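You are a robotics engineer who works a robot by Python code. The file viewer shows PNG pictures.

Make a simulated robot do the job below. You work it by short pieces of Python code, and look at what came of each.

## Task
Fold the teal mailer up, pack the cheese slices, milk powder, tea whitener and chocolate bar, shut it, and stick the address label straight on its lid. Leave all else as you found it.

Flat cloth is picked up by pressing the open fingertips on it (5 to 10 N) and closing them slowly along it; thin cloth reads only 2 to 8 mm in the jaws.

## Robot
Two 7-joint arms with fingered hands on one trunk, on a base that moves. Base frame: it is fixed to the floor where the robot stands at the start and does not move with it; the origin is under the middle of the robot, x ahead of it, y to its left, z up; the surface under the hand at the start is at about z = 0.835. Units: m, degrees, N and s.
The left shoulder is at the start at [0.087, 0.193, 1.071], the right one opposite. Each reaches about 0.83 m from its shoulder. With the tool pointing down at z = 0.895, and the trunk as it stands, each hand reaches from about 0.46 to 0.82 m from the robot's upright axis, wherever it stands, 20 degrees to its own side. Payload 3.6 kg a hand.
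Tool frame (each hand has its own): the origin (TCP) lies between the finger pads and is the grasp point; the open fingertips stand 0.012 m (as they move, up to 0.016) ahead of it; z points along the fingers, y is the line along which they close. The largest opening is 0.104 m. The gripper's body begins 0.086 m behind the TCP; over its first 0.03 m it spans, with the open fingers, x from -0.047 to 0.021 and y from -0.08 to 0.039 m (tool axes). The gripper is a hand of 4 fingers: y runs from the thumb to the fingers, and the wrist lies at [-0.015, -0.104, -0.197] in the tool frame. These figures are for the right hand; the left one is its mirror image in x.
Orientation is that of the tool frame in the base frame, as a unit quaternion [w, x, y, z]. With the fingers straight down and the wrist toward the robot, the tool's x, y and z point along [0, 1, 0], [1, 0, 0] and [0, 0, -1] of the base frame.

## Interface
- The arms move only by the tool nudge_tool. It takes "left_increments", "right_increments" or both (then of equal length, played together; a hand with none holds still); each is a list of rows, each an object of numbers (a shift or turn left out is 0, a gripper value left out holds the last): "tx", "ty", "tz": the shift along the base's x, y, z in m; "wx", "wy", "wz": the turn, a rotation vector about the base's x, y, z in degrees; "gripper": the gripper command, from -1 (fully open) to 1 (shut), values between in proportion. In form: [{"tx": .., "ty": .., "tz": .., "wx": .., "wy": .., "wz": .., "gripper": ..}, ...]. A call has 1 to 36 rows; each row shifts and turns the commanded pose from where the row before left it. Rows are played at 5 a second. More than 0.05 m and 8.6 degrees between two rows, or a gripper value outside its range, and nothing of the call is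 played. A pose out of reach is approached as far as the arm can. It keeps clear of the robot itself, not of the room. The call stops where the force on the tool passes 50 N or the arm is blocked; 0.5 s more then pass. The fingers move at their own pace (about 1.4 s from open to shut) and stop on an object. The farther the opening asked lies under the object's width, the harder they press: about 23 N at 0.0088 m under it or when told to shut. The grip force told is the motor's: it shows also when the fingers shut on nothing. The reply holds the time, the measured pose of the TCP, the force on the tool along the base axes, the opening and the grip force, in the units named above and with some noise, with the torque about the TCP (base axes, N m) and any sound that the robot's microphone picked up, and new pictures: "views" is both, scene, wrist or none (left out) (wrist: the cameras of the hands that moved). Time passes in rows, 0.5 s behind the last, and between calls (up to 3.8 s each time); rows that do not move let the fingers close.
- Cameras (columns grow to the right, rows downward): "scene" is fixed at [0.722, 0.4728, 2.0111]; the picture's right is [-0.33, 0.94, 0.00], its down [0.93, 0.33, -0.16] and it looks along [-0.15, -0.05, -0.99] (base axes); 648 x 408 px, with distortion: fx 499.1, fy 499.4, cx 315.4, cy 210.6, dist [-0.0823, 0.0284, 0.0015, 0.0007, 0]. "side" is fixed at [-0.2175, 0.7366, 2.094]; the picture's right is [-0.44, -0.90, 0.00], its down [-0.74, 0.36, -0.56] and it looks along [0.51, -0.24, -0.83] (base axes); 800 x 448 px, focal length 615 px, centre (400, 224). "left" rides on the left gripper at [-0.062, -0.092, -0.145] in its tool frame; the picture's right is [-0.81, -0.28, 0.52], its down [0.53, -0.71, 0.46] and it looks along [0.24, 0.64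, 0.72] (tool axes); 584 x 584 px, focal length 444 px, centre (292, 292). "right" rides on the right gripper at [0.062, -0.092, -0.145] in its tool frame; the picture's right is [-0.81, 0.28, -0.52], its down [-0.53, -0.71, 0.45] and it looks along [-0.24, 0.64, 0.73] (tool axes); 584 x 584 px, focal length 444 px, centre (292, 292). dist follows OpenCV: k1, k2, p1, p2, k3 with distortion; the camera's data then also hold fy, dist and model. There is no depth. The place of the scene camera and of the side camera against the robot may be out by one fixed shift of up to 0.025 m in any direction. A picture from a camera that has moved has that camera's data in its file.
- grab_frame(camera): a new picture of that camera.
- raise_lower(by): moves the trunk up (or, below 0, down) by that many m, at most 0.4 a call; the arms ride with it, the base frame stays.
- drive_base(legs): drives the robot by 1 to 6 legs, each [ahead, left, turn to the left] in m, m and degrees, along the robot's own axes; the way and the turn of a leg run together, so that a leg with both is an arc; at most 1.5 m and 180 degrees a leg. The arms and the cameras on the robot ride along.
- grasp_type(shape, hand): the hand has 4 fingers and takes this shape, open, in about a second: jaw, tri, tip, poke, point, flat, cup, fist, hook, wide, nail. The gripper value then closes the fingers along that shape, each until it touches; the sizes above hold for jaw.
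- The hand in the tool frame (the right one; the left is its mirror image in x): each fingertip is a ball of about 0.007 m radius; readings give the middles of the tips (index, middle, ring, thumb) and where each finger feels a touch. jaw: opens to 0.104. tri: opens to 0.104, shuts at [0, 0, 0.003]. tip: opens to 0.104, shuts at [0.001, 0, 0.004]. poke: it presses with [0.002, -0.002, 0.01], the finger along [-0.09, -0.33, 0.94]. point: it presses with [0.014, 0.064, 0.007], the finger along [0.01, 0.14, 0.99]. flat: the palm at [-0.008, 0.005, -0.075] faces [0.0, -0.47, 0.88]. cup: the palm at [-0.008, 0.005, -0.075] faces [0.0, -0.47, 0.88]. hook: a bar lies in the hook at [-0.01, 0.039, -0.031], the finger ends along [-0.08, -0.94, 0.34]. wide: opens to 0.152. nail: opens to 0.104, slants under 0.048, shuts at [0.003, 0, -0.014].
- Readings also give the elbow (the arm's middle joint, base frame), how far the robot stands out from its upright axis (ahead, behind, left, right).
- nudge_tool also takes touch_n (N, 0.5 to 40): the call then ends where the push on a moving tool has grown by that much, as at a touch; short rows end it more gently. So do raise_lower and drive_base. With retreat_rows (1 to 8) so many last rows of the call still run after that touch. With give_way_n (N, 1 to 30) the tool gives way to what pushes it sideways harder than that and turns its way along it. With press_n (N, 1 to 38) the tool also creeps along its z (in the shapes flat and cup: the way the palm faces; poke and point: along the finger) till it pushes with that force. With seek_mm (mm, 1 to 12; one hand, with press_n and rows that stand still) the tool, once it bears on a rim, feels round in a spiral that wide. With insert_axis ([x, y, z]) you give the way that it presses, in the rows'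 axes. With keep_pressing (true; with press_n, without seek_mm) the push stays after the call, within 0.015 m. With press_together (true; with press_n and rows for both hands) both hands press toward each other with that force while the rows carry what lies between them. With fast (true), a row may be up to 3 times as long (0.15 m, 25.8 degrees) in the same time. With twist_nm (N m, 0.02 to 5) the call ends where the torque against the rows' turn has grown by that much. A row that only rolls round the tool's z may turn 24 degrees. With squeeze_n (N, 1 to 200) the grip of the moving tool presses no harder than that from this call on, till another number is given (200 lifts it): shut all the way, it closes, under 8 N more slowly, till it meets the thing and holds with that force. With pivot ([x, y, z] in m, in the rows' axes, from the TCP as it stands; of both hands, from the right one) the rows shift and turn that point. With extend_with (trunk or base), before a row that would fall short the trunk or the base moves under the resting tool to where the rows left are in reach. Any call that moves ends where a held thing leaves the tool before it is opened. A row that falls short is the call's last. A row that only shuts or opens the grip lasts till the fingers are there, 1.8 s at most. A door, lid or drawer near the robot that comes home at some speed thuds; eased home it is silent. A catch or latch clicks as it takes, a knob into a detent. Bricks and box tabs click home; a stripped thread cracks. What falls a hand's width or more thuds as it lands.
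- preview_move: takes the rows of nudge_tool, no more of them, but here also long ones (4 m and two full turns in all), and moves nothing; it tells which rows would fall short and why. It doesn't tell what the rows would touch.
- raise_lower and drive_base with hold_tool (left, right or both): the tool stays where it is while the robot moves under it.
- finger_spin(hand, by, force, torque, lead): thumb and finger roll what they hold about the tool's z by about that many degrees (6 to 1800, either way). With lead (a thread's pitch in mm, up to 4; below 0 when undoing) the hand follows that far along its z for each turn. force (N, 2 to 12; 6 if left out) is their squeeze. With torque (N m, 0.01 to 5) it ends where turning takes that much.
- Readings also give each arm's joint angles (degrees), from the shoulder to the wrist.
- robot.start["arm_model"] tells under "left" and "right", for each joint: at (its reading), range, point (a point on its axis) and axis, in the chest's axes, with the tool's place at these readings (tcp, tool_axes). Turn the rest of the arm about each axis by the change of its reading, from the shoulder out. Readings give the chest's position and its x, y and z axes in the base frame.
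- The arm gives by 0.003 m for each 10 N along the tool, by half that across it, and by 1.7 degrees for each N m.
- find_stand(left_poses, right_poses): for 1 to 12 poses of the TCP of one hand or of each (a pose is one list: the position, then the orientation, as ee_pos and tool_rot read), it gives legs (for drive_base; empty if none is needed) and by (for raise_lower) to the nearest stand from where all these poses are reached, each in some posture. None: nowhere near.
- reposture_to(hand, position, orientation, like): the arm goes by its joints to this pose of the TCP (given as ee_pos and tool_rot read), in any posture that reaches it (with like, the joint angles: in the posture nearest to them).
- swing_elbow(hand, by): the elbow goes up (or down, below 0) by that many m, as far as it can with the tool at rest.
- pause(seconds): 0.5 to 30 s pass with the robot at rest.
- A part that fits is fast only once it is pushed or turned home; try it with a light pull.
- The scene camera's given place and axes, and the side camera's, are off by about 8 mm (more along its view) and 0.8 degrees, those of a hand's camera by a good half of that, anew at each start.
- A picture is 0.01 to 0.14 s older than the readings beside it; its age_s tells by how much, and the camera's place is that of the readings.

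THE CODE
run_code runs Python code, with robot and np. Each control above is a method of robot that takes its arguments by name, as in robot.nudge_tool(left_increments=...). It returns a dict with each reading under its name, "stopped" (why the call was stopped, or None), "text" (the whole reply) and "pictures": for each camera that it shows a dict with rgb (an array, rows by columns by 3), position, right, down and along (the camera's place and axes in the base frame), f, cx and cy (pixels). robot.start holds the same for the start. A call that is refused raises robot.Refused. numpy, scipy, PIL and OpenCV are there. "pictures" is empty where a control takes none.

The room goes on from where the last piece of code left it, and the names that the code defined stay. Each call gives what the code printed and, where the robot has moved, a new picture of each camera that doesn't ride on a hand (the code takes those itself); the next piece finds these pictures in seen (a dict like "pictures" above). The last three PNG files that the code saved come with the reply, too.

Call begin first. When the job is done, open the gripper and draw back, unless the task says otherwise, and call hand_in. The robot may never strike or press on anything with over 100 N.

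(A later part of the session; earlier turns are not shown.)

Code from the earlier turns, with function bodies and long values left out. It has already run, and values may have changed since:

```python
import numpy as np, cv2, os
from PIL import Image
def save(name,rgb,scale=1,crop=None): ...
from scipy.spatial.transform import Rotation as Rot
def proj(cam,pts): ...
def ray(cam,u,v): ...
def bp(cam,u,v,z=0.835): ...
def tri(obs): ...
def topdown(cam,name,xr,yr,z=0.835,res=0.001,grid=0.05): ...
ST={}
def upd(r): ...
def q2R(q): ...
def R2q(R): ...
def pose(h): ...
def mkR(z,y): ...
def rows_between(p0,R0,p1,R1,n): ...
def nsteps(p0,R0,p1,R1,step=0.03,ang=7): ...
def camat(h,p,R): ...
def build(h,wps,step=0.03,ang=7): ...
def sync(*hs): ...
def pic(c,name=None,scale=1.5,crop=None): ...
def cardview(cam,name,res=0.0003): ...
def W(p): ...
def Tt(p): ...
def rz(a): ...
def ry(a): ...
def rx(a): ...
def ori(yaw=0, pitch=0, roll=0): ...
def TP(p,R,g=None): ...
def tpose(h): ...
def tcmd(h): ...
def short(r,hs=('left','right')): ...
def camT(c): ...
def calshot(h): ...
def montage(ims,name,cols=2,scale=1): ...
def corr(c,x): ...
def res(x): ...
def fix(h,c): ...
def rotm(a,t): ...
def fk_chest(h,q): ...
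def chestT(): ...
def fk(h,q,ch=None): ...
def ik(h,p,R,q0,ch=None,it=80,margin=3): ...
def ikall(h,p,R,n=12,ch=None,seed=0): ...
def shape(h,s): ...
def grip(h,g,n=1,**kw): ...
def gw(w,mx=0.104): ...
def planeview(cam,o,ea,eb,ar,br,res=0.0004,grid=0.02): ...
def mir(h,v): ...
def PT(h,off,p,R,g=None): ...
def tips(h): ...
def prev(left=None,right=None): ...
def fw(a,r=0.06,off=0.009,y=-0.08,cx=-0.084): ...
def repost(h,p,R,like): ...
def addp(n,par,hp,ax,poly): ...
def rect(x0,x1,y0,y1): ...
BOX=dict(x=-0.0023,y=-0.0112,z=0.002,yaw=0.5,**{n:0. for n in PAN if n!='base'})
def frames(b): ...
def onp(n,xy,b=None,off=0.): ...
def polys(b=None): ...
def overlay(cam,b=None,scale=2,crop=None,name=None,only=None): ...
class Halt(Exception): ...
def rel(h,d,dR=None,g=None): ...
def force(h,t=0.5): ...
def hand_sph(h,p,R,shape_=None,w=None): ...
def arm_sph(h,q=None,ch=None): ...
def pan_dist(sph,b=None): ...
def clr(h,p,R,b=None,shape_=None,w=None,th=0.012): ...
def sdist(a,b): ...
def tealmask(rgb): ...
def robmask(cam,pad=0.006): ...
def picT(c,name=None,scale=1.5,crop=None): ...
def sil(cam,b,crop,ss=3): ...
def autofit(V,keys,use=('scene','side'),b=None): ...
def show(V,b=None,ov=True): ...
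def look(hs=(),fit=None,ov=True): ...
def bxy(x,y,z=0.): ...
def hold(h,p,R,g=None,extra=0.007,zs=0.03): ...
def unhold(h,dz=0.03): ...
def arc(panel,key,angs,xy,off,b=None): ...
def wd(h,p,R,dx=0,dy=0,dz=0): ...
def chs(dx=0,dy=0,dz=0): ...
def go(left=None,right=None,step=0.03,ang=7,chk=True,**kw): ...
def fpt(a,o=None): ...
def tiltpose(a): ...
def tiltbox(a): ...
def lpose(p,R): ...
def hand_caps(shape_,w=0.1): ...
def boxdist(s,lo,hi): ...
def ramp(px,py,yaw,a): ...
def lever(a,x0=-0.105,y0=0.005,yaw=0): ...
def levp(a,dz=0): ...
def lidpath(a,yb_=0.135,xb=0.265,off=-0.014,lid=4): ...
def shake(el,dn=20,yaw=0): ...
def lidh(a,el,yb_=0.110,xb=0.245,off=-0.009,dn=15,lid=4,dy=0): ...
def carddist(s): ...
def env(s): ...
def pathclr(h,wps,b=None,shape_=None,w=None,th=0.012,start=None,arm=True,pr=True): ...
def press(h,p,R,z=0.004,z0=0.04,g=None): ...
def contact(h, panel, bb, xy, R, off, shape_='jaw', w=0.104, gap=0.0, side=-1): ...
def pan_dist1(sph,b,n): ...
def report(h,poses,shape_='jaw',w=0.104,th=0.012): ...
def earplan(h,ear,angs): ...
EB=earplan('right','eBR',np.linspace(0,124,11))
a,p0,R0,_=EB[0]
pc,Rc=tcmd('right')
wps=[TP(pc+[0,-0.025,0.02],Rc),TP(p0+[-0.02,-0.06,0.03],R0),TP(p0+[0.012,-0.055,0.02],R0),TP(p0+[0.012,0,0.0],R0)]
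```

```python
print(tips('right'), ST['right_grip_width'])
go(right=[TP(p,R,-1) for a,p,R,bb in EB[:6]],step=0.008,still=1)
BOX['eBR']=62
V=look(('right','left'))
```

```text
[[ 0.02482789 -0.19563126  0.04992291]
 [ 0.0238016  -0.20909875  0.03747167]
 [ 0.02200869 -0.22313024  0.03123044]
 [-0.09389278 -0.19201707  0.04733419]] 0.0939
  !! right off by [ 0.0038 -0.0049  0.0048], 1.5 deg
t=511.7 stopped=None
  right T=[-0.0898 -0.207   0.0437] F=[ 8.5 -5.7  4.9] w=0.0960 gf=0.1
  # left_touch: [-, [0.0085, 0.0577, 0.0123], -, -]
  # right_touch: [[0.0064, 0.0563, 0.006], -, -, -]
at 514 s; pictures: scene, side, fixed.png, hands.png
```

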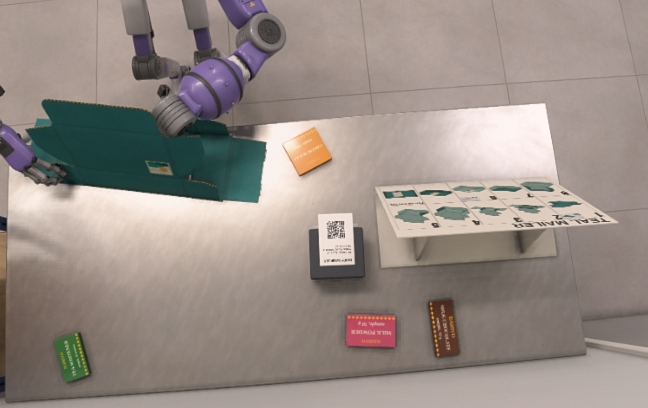

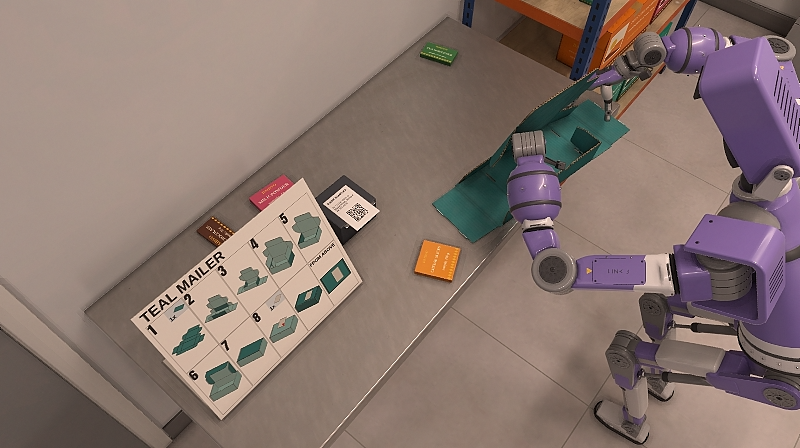

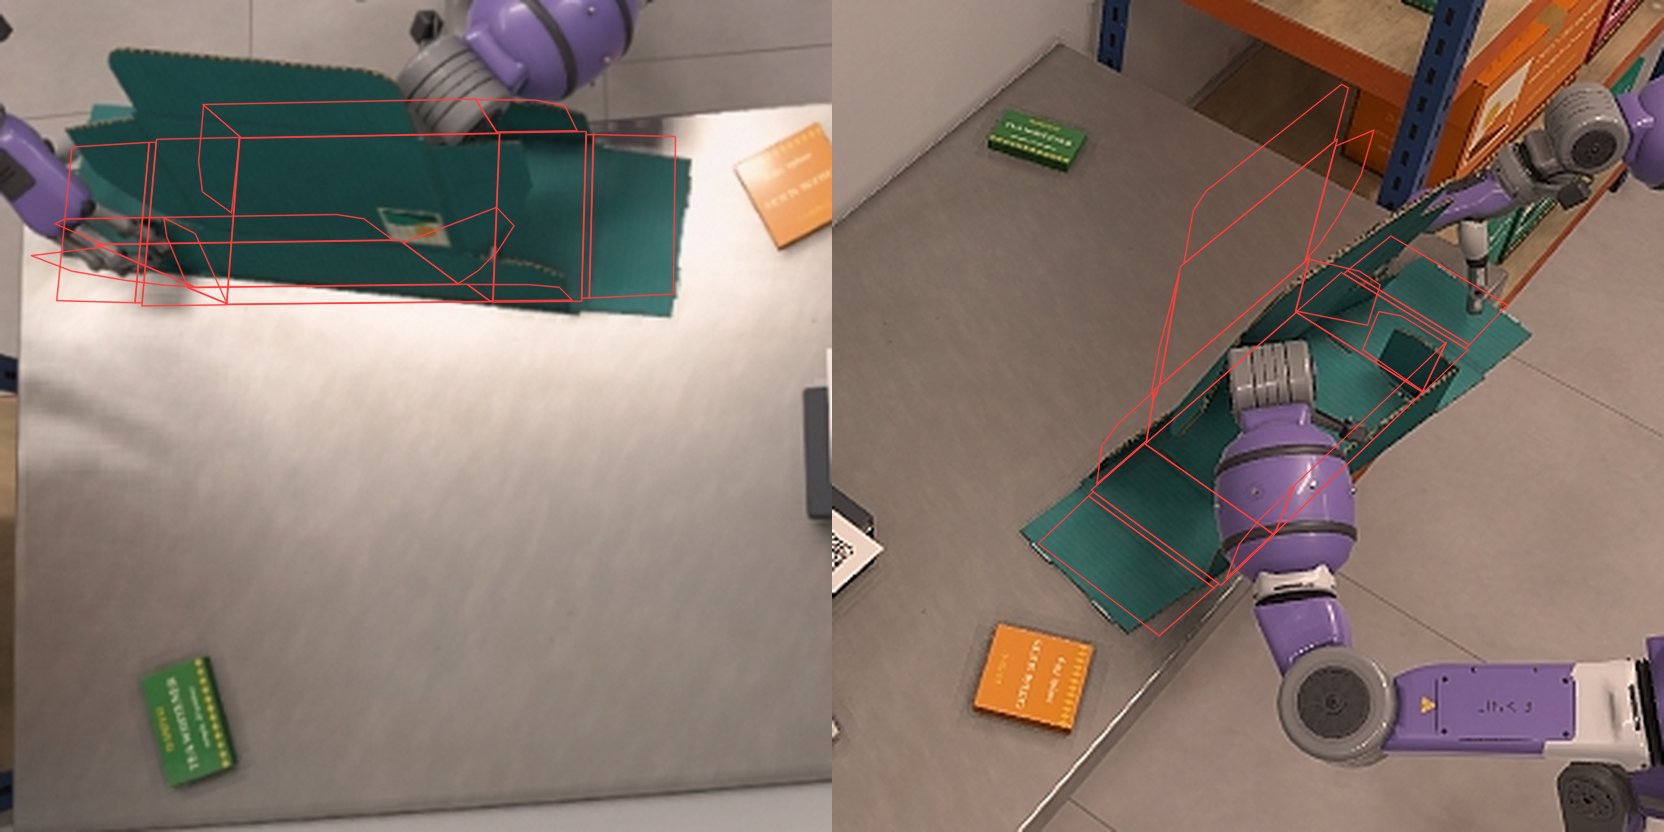

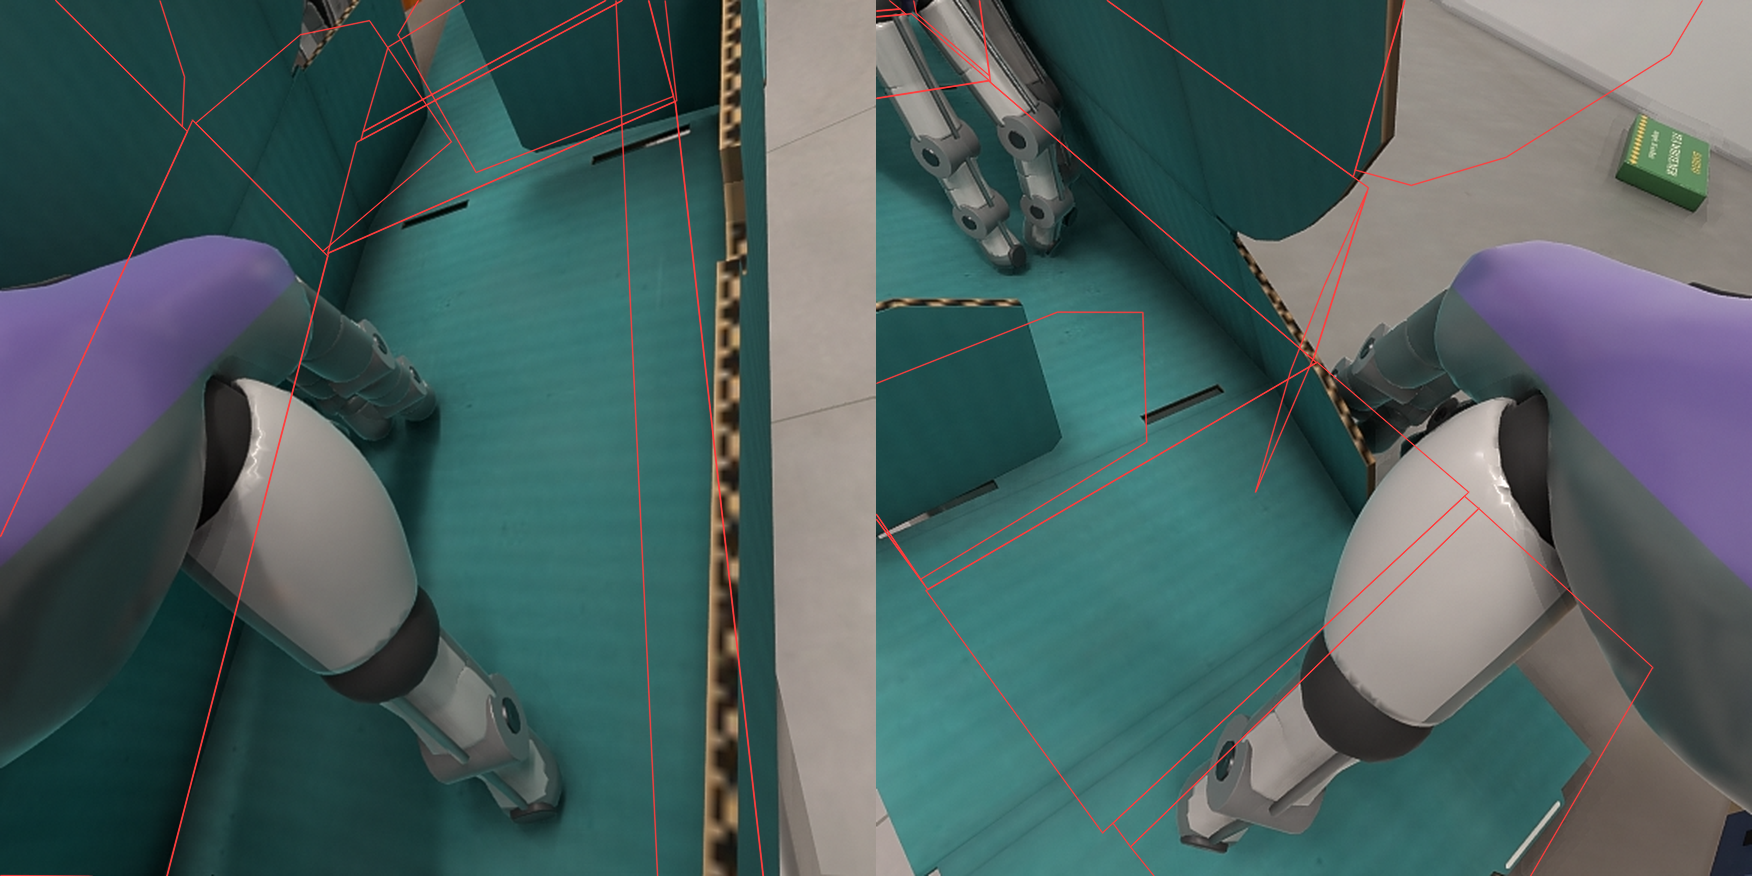

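```python
go(right=[TP(p,R) for a,p,R,bb in EB[4::-1]]+[TP(p0+[0.012,0,0.0],R0)],step=0.012,still=2)
BOX['eBR']=0
print(force('left'))
V=look(('right','left'),fit=['x','y','yaw','B','lid','eBR','wL'])
```

```text
t=518.7 stopped=None
  right T=[-0.0344 -0.1979  0.0481] F=[ 0.2 -0.1  0.4] w=0.0946 gf=0.0
  # left_touch: [-, [0.0091, 0.0623, 0.011], -, [-0.0034, -0.0612, 0.0085]]
[ 1.15152399 -0.22801864 11.77      ]
{'x': -0.0733, 'y': 0.001, 'yaw': -11.9435, 'B': 98.8971, 'lid': -0.7326, 'eBR': 2.3017, 'wL': 26.9562}
at 522 s; pictures: scene, side, fixed.png, hands.png
```

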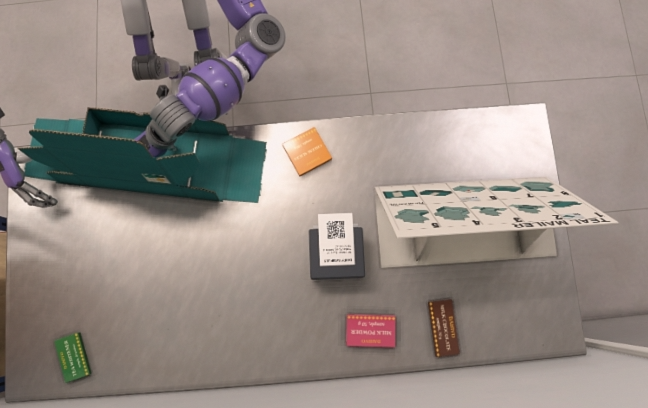

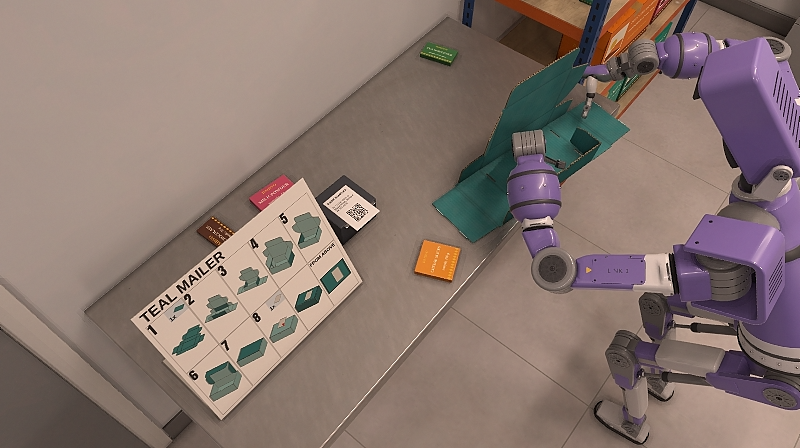

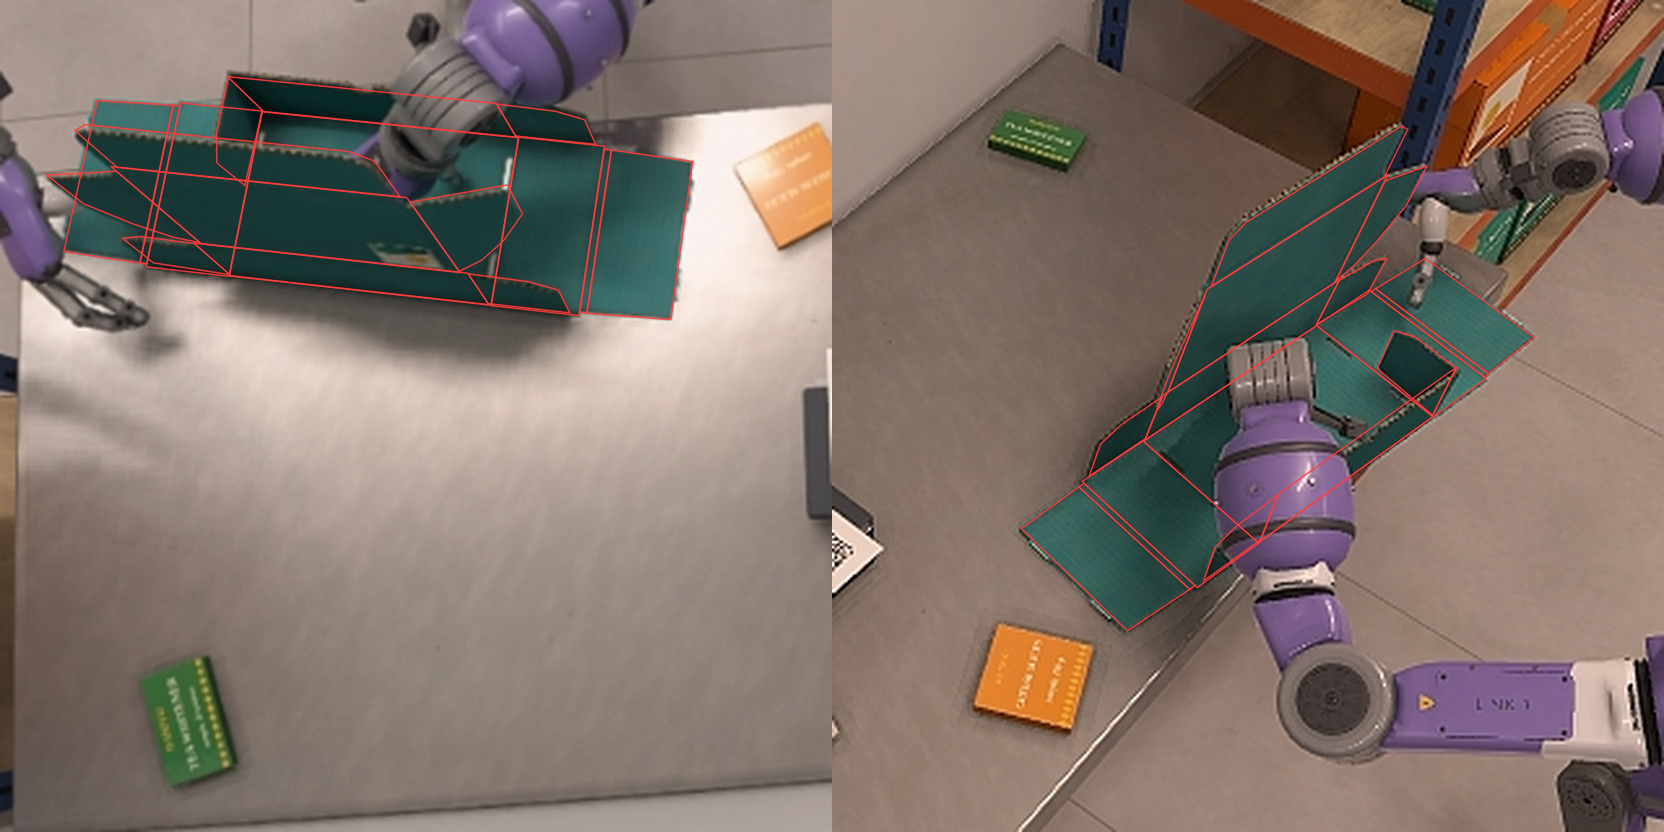

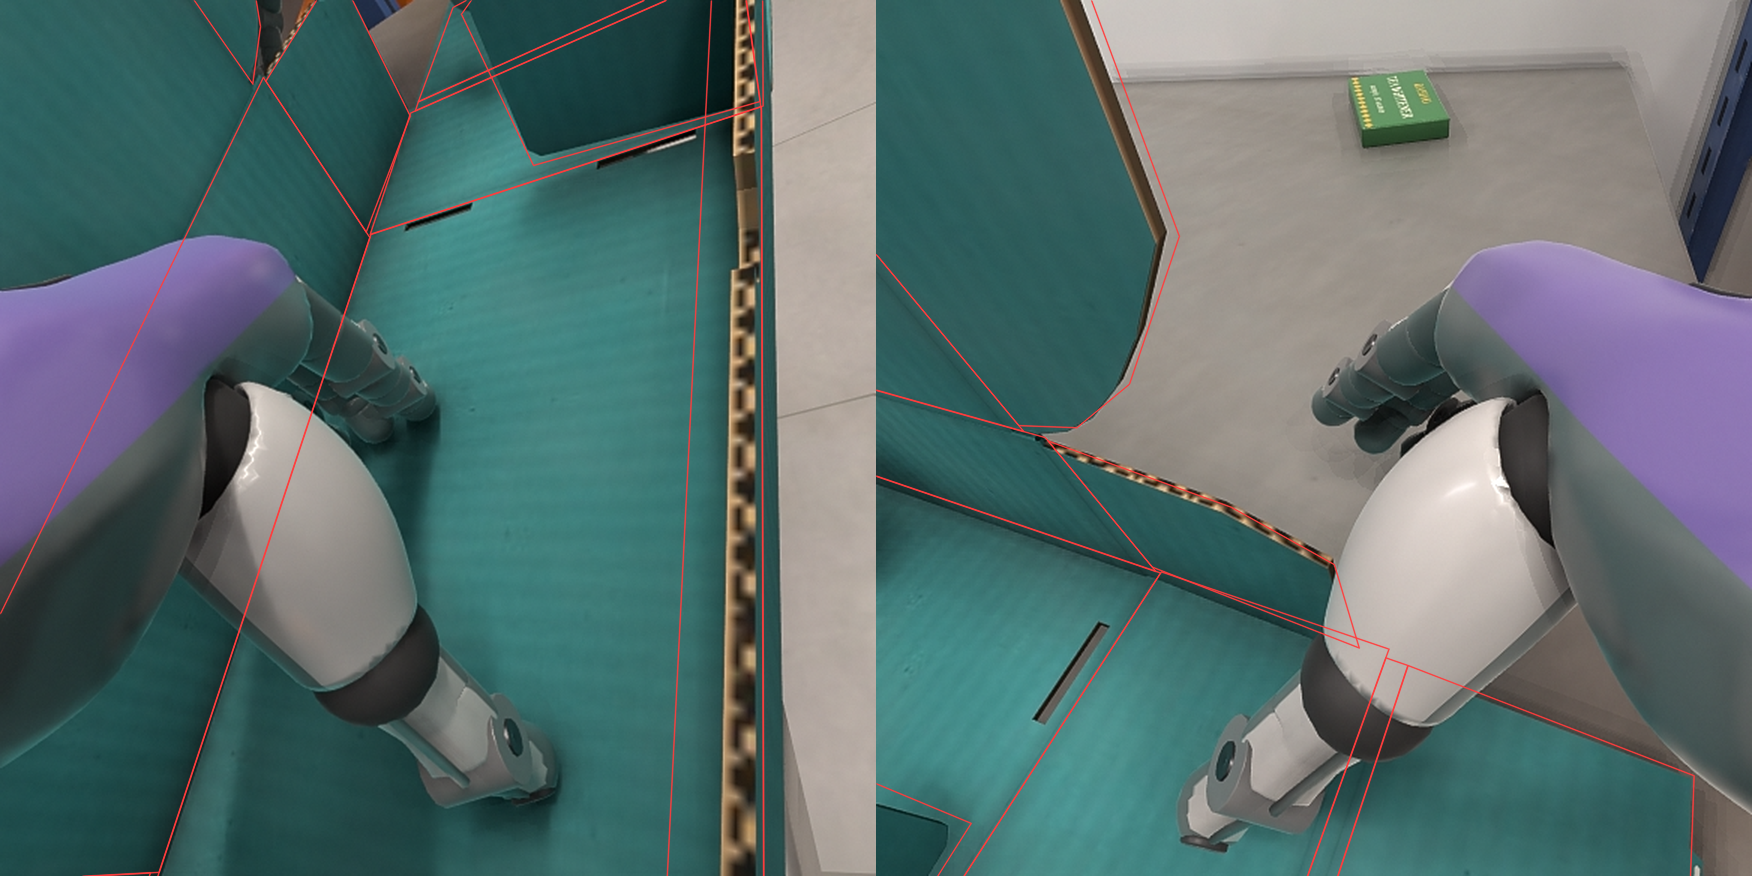

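```python
im=V['right']['rgb'][280:480,130:380]
im2=V['left']['rgb'][0:180,160:400]
a=cv2.resize(im,None,fx=4,fy=4,interpolation=cv2.INTER_CUBIC);b=cv2.resize(im2,None,fx=4,fy=4,interpolation=cv2.INTER_CUBIC)
g=lambda x:(255*(x/255.)**0.6).astype(np.uint8)
Image.fromarray(g(a)).save('a.png');Image.fromarray(g(b)).save('b.png')
```

```text
at 522 s; pictures: a.png, b.png
```

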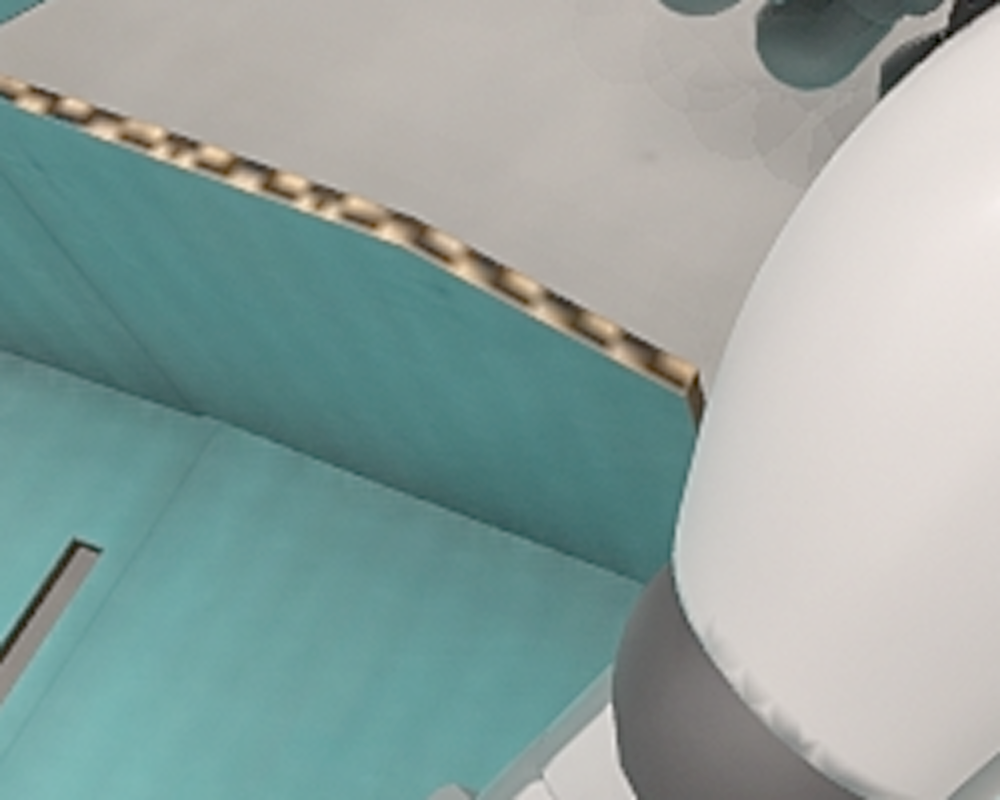

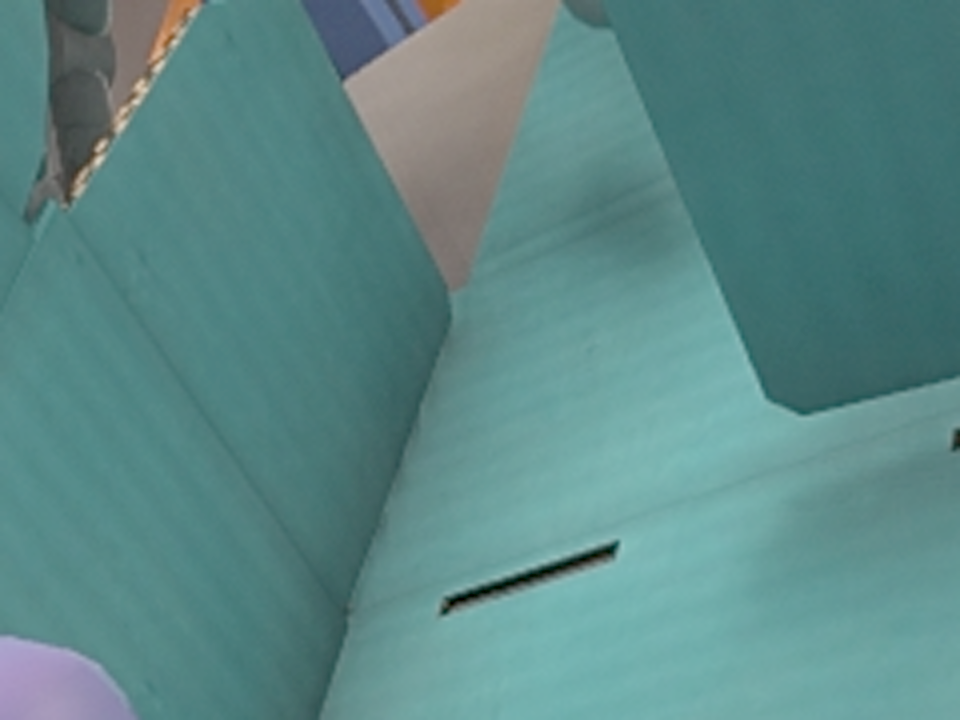

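```python
pl,Rl=tpose('left');print(pl,tips('left').round(3))
def tobox(p,b=None):
    R,t=frames(b or BOX)['base'];return (np.array(p)-t)@R
print(tobox(tips('left')).round(3))
tp=tips('left');ax=tp[1]-tp[3];ax[2]=0;ax/=np.linalg.norm(ax)
for a in (0,5,10,15,20):
    dR=Rot.from_rotvec(ax*np.radians(a));p=tp[1]+dR.apply(pl-tp[1]);R=dR*Rl
    for B in (99,84):
        bb=dict(BOX,B=B);s=hand_sph('left',p,R);d=pan_dist(s,bb)
        print(a,B,{k:(round(v[0]*1000),tobox(s[v[1],:3]).round(3).tolist()) for k,v in d.items() if v[0]<0.03 and k!='base'})
```

```text
[-0.06742881  0.0297875   0.0136    ] [[-0.053 -0.026  0.012]
 [-0.038 -0.022  0.01 ]
 [-0.021 -0.016  0.014]
 [-0.087  0.082  0.011]]
[[ 0.025 -0.022  0.01 ]
 [ 0.04  -0.015  0.008]
 [ 0.055 -0.006  0.012]
 [-0.03   0.076  0.009]]
0 99 {'B': (9, [0.055, 0.001, 0.05]), 'lid': (9, [0.049, 0.013, 0.08])}
0 84 {'B': (18, [0.056, -0.004, 0.025])}
5 99 {'B': (11, [0.052, -0.001, 0.051]), 'lid': (14, [0.046, 0.007, 0.076])}
5 84 {'B': (20, [0.055, -0.005, 0.026])}
10 99 {'B': (14, [0.053, -0.006, 0.028]), 'lid': (17, [0.043, 0.002, 0.071])}
10 84 {'B': (21, [0.053, -0.006, 0.028])}
15 99 {'F': (26, [-0.058, 0.062, 0.118]), 'B': (15, [0.052, -0.007, 0.029]), 'lid': (21, [0.041, -0.003, 0.066])}
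15 84 {'F': (26, [-0.058, 0.062, 0.118]), 'B': (23, [0.052, -0.007, 0.029])}
20 99 {'F': (19, [-0.065, 0.056, 0.115]), 'B': (16, [0.05, -0.008, 0.031]), 'lid': (25, [0.037, -0.006, 0.067])}
20 84 {'F': (19, [-0.065, 0.056, 0.115]), 'B': (24, [0.051, -0.002, 0.016])}
at 522 s; pictures: none, as the robot has not moved
```

```python
yb=BOX['yaw']
Rr=ori(yb+80);pr=bxy(0.012,-0.226,0.04)
print(pr,clr('right',pr,Rr,th=0.03),clr('right',[pr[0],pr[1],0.012],Rr,th=0.03),wd('right',pr,Rr))
pc,Rc=tcmd('right')
wr=[TP(pc+[-0.01,-0.07,0.02],Rc),TP(pr+[-0.02,-0.02,0.02],Rr),TP(pr,Rr)]
pathclr('right',wr,th=0.025)
def leanpose(h,yawrel,lean,Yb,B,z=0.0125,b=None,gap=0):
    # open jaw on the base, leaning sideways against the back wall at angle B
    b=dict(b or BOX,B=B);s=1 if h=='left' else -1
    R=ori(b['yaw']+yawrel,0,-s*lean)
    Rb,t=frames(b)['base']
    for X in np.arange(-0.02,0.1,0.0005):
        p=Rb@np.array([X,Yb,0])+t;p[2]=z
        sp=hand_sph(h,p,R,'jaw',0.096)
        if min(pan_dist1(sp,b,'B'),pan_dist1(sp,b,'lid'))<=gap: break
    d=pan_dist(sp,b);k=min(('B','lid'),key=lambda k:d[k][0])
    return p,R,b,(round(X,3),k,tobox(sp[d[k][1],:3],b).round(3))
for yr in(-55,-65,-75):
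  for lean in (5,10):
    for B in (84,75):
        p,R,b,i=leanpose('left',yr,lean,0.02,B);b['eBR']=124
        print(yr,lean,B,i,clr('left',p,R,b,th=0.025),(R.apply(np.array([mir('left',x) for x in([0.006,0.059,0.003],[-0.011,0.059,0.004],[-0.028,0.06,0],[0,-0.06,0.002])]))+p)[:,2].round(3))
```

```text
[-0.10834703 -0.22262923  0.04      ] {'eBR': 5, 'sR': 26, 'iR': 27, 'wR': 14, 'table': 28} {'eBR': 6, 'sR': -2, 'tR': 25, 'iR': -1, 'wR': 30, 'table': 0} (0.443, array([-0.13, -0.32,  0.24]))
right [{'table': 21}, {'eBR': 0}, {'eBR': 5, 'wR': 14}]
-55 5 84 (np.float64(0.014), 'B', array([ 0.073, -0.011,  0.02 ])) {'base': -4, 'B': 1, 'lid': 11, 'table': -2} [0.01  0.008 0.01  0.011]
-55 5 75 (np.float64(0.017), 'B', array([ 0.076, -0.011,  0.02 ])) {'base': -4, 'B': 1, 'lid': 20, 'table': -2} [0.01  0.008 0.01  0.011]
-55 10 84 (np.float64(0.013), 'B', array([ 0.073, -0.011,  0.017])) {'base': -6, 'B': 1, 'lid': 7, 'table': -4} [0.011 0.007 0.008 0.011]
-55 10 75 (np.float64(0.016), 'B', array([ 0.075, -0.011,  0.017])) {'base': -6, 'B': 1, 'lid': 17, 'table': -4} [0.011 0.007 0.008 0.011]
-65 5 84 (np.float64(0.02), 'B', array([ 0.073, -0.021,  0.02 ])) {'base': -4, 'B': 1, 'lid': 7, 'table': -2} [0.01  0.008 0.01  0.011]
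-65 5 75 (np.float64(0.023), 'B', array([ 0.076, -0.021,  0.02 ])) {'base': -4, 'B': 1, 'lid': 16, 'table': -2} [0.01  0.008 0.01  0.011]
-65 10 84 (np.float64(0.018), 'B', array([ 0.075, -0.013,  0.041])) {'base': -6, 'B': 1, 'lid': 4, 'table': -4} [0.011 0.007 0.008 0.011]
-65 10 75 (np.float64(0.022), 'B', array([ 0.075, -0.02 ,  0.017])) {'base': -6, 'B': 1, 'lid': 13, 'table': -4} [0.011 0.007 0.008 0.011]
-75 5 84 (np.float64(0.028), 'B', array([ 0.076, -0.024,  0.044])) {'base': -4, 'B': 0, 'lid': 3, 'wL': 22, 'table': -2} [0.01  0.008 0.01  0.011]
-75 5 75 (np.float64(0.031), 'B', array([ 0.076, -0.029,  0.02 ])) {'base': -4, 'B': 0, 'lid': 13, 'table': -2} [0.01  0.008 0.01  0.011]
-75 10 84 (np.float64(0.025), 'lid', array([ 0.08 , -0.003,  0.083])) {'base': -6, 'B': 0, 'lid': 0, 'wL': 9, 'table': -4} [0.011 0.007 0.008 0.011]
-75 10 75 (np.float64(0.03), 'B', array([ 0.075, -0.029,  0.017])) {'base': -6, 'B': 1, 'lid': 8, 'table': -4} [0.011 0.007 0.008 0.011]
at 522 s; pictures: none, as the robot has not moved
```

```python
pr=bxy(0.006,-0.228,0.04)
wr=[TP(pc+[-0.005,-0.07,0.02],Rc),TP(pc+[-0.07,-0.07,0.025],Rc),TP(pr+[-0.025,-0.015,0.02],Rr),TP(pr,Rr)]
r=pathclr('right',wr,th=0.025)
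if all(v>6 for d in r for v in d.values()):
    go(right=wr,step=0.025)
    go(right=TP([pr[0],pr[1],0.002],Rr),step=0.006,still=2)
    print(tips('right').round(3))
    V=look(('right','left'))
```

```text
right [{'post': 22, 'shelf': 24, 'table': 21}, {}, {'eBR': 16}, {'eBR': 11, 'wR': 18}]
t=528.8 stopped=None
  right T=[-0.1136 -0.224   0.0374] F=[ 0.9  0.  -0.3] w=0.0946 gf=0.1
  # left_touch: [-, [0.009, 0.0621, 0.0108], -, [-0.0035, -0.0627, 0.008]]
  !! right off by [ 0.0011 -0.001   0.0095], 1.7 deg
t=531.4 stopped=None
  right T=[-0.1135 -0.2243  0.0115] F=[-2.5 -2.8 17. ] w=0.0933 gf=0.1
  # left_touch: [-, [0.0096, 0.0629, 0.0102], -, [-0.0044, -0.0615, 0.0087]]
  # right_touch: [-, [-0.0083, 0.0611, 0.0105], -, [-0.0003, -0.0605, 0.0072]]
[[-0.097 -0.169  0.009]
 [-0.082 -0.174  0.011]
 [-0.067 -0.18   0.013]
 [-0.136 -0.28   0.009]]
at 534 s; pictures: scene, side, fixed.png, hands.png
```

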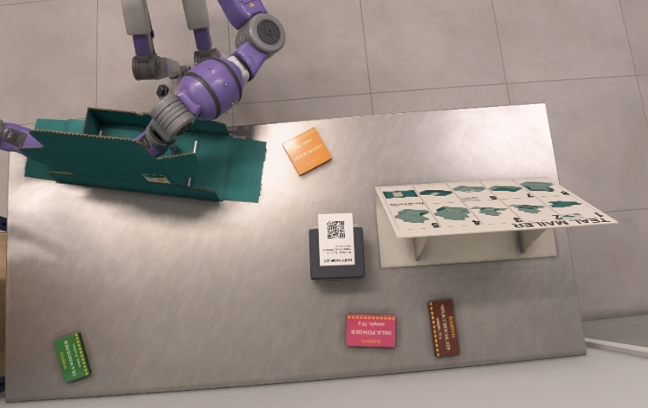

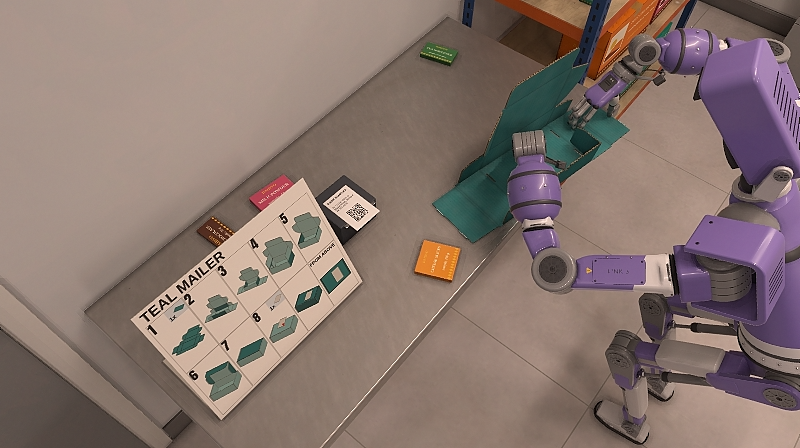

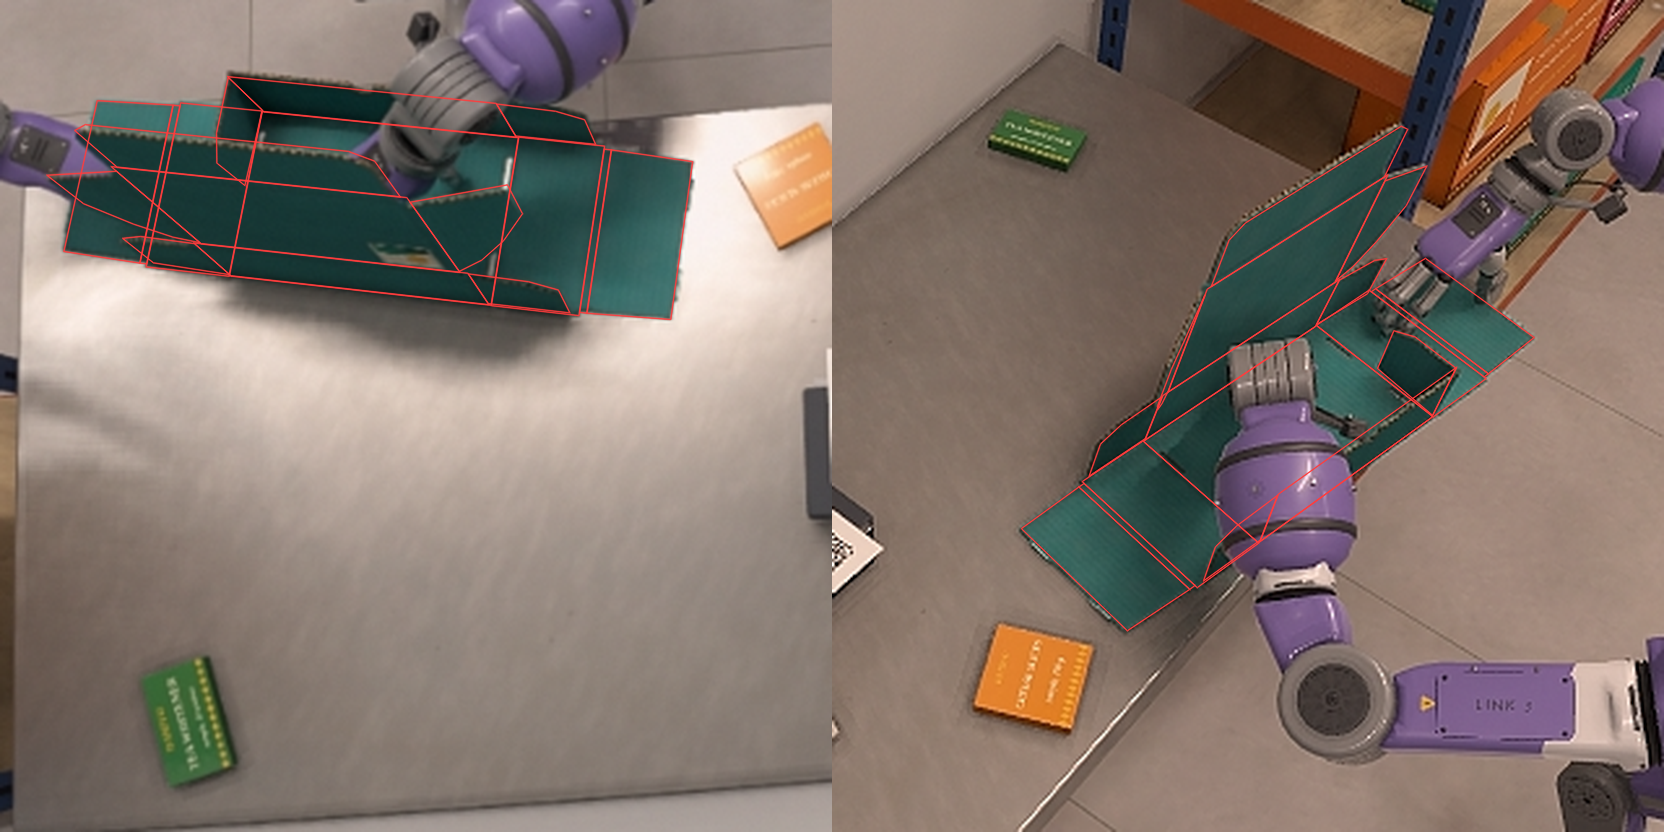

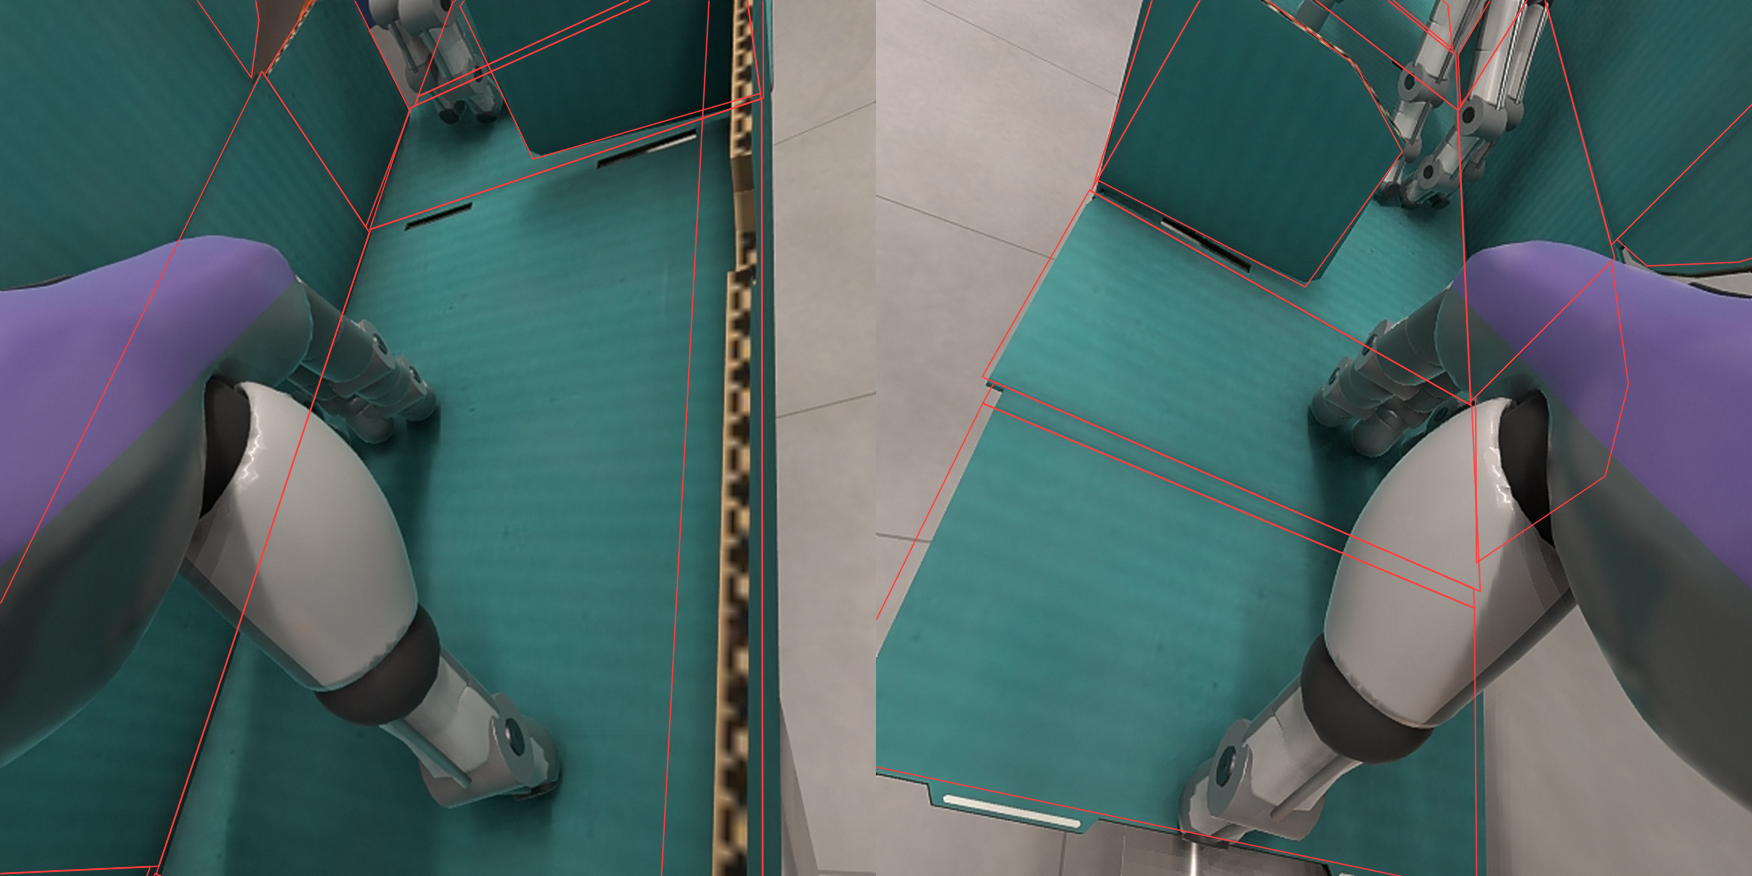

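```python
p1,R1,b1,i=leanpose('left',-75,12,0.012,80,z=0.03);print(i)
p2,R2,b2,i=leanpose('left',-75,10,0.012,84);print(i)
unhold('left',0.016)
go(left=TP(p1,R1),step=0.006,ang=3,still=2)
V=look(('right','left'),fit=['x','y','yaw','B','lid','wL'])
```

```text
(np.float64(0.03), 'B', array([ 0.081, -0.031,  0.057]))
(np.float64(0.025), 'lid', array([ 0.08 , -0.011,  0.083]))
t=540.8 stopped=None
  left T=[-0.042   0.0064  0.0325] F=[-0.2  0.4  0.2] w=0.1030 gf=0.0
  # left_touch: [-, -, [0.0374, 0.0576, -0.0453], -]
  # right_touch: [-, [-0.0084, 0.0629, 0.0125], -, [0.003, -0.0623, 0.0078]]
{'x': -0.0727, 'y': 0.002, 'yaw': -11.9571, 'B': 86.3332, 'lid': -1.312, 'wL': 27.5123}
at 543 s; pictures: scene, side, fixed.png, hands.png
```

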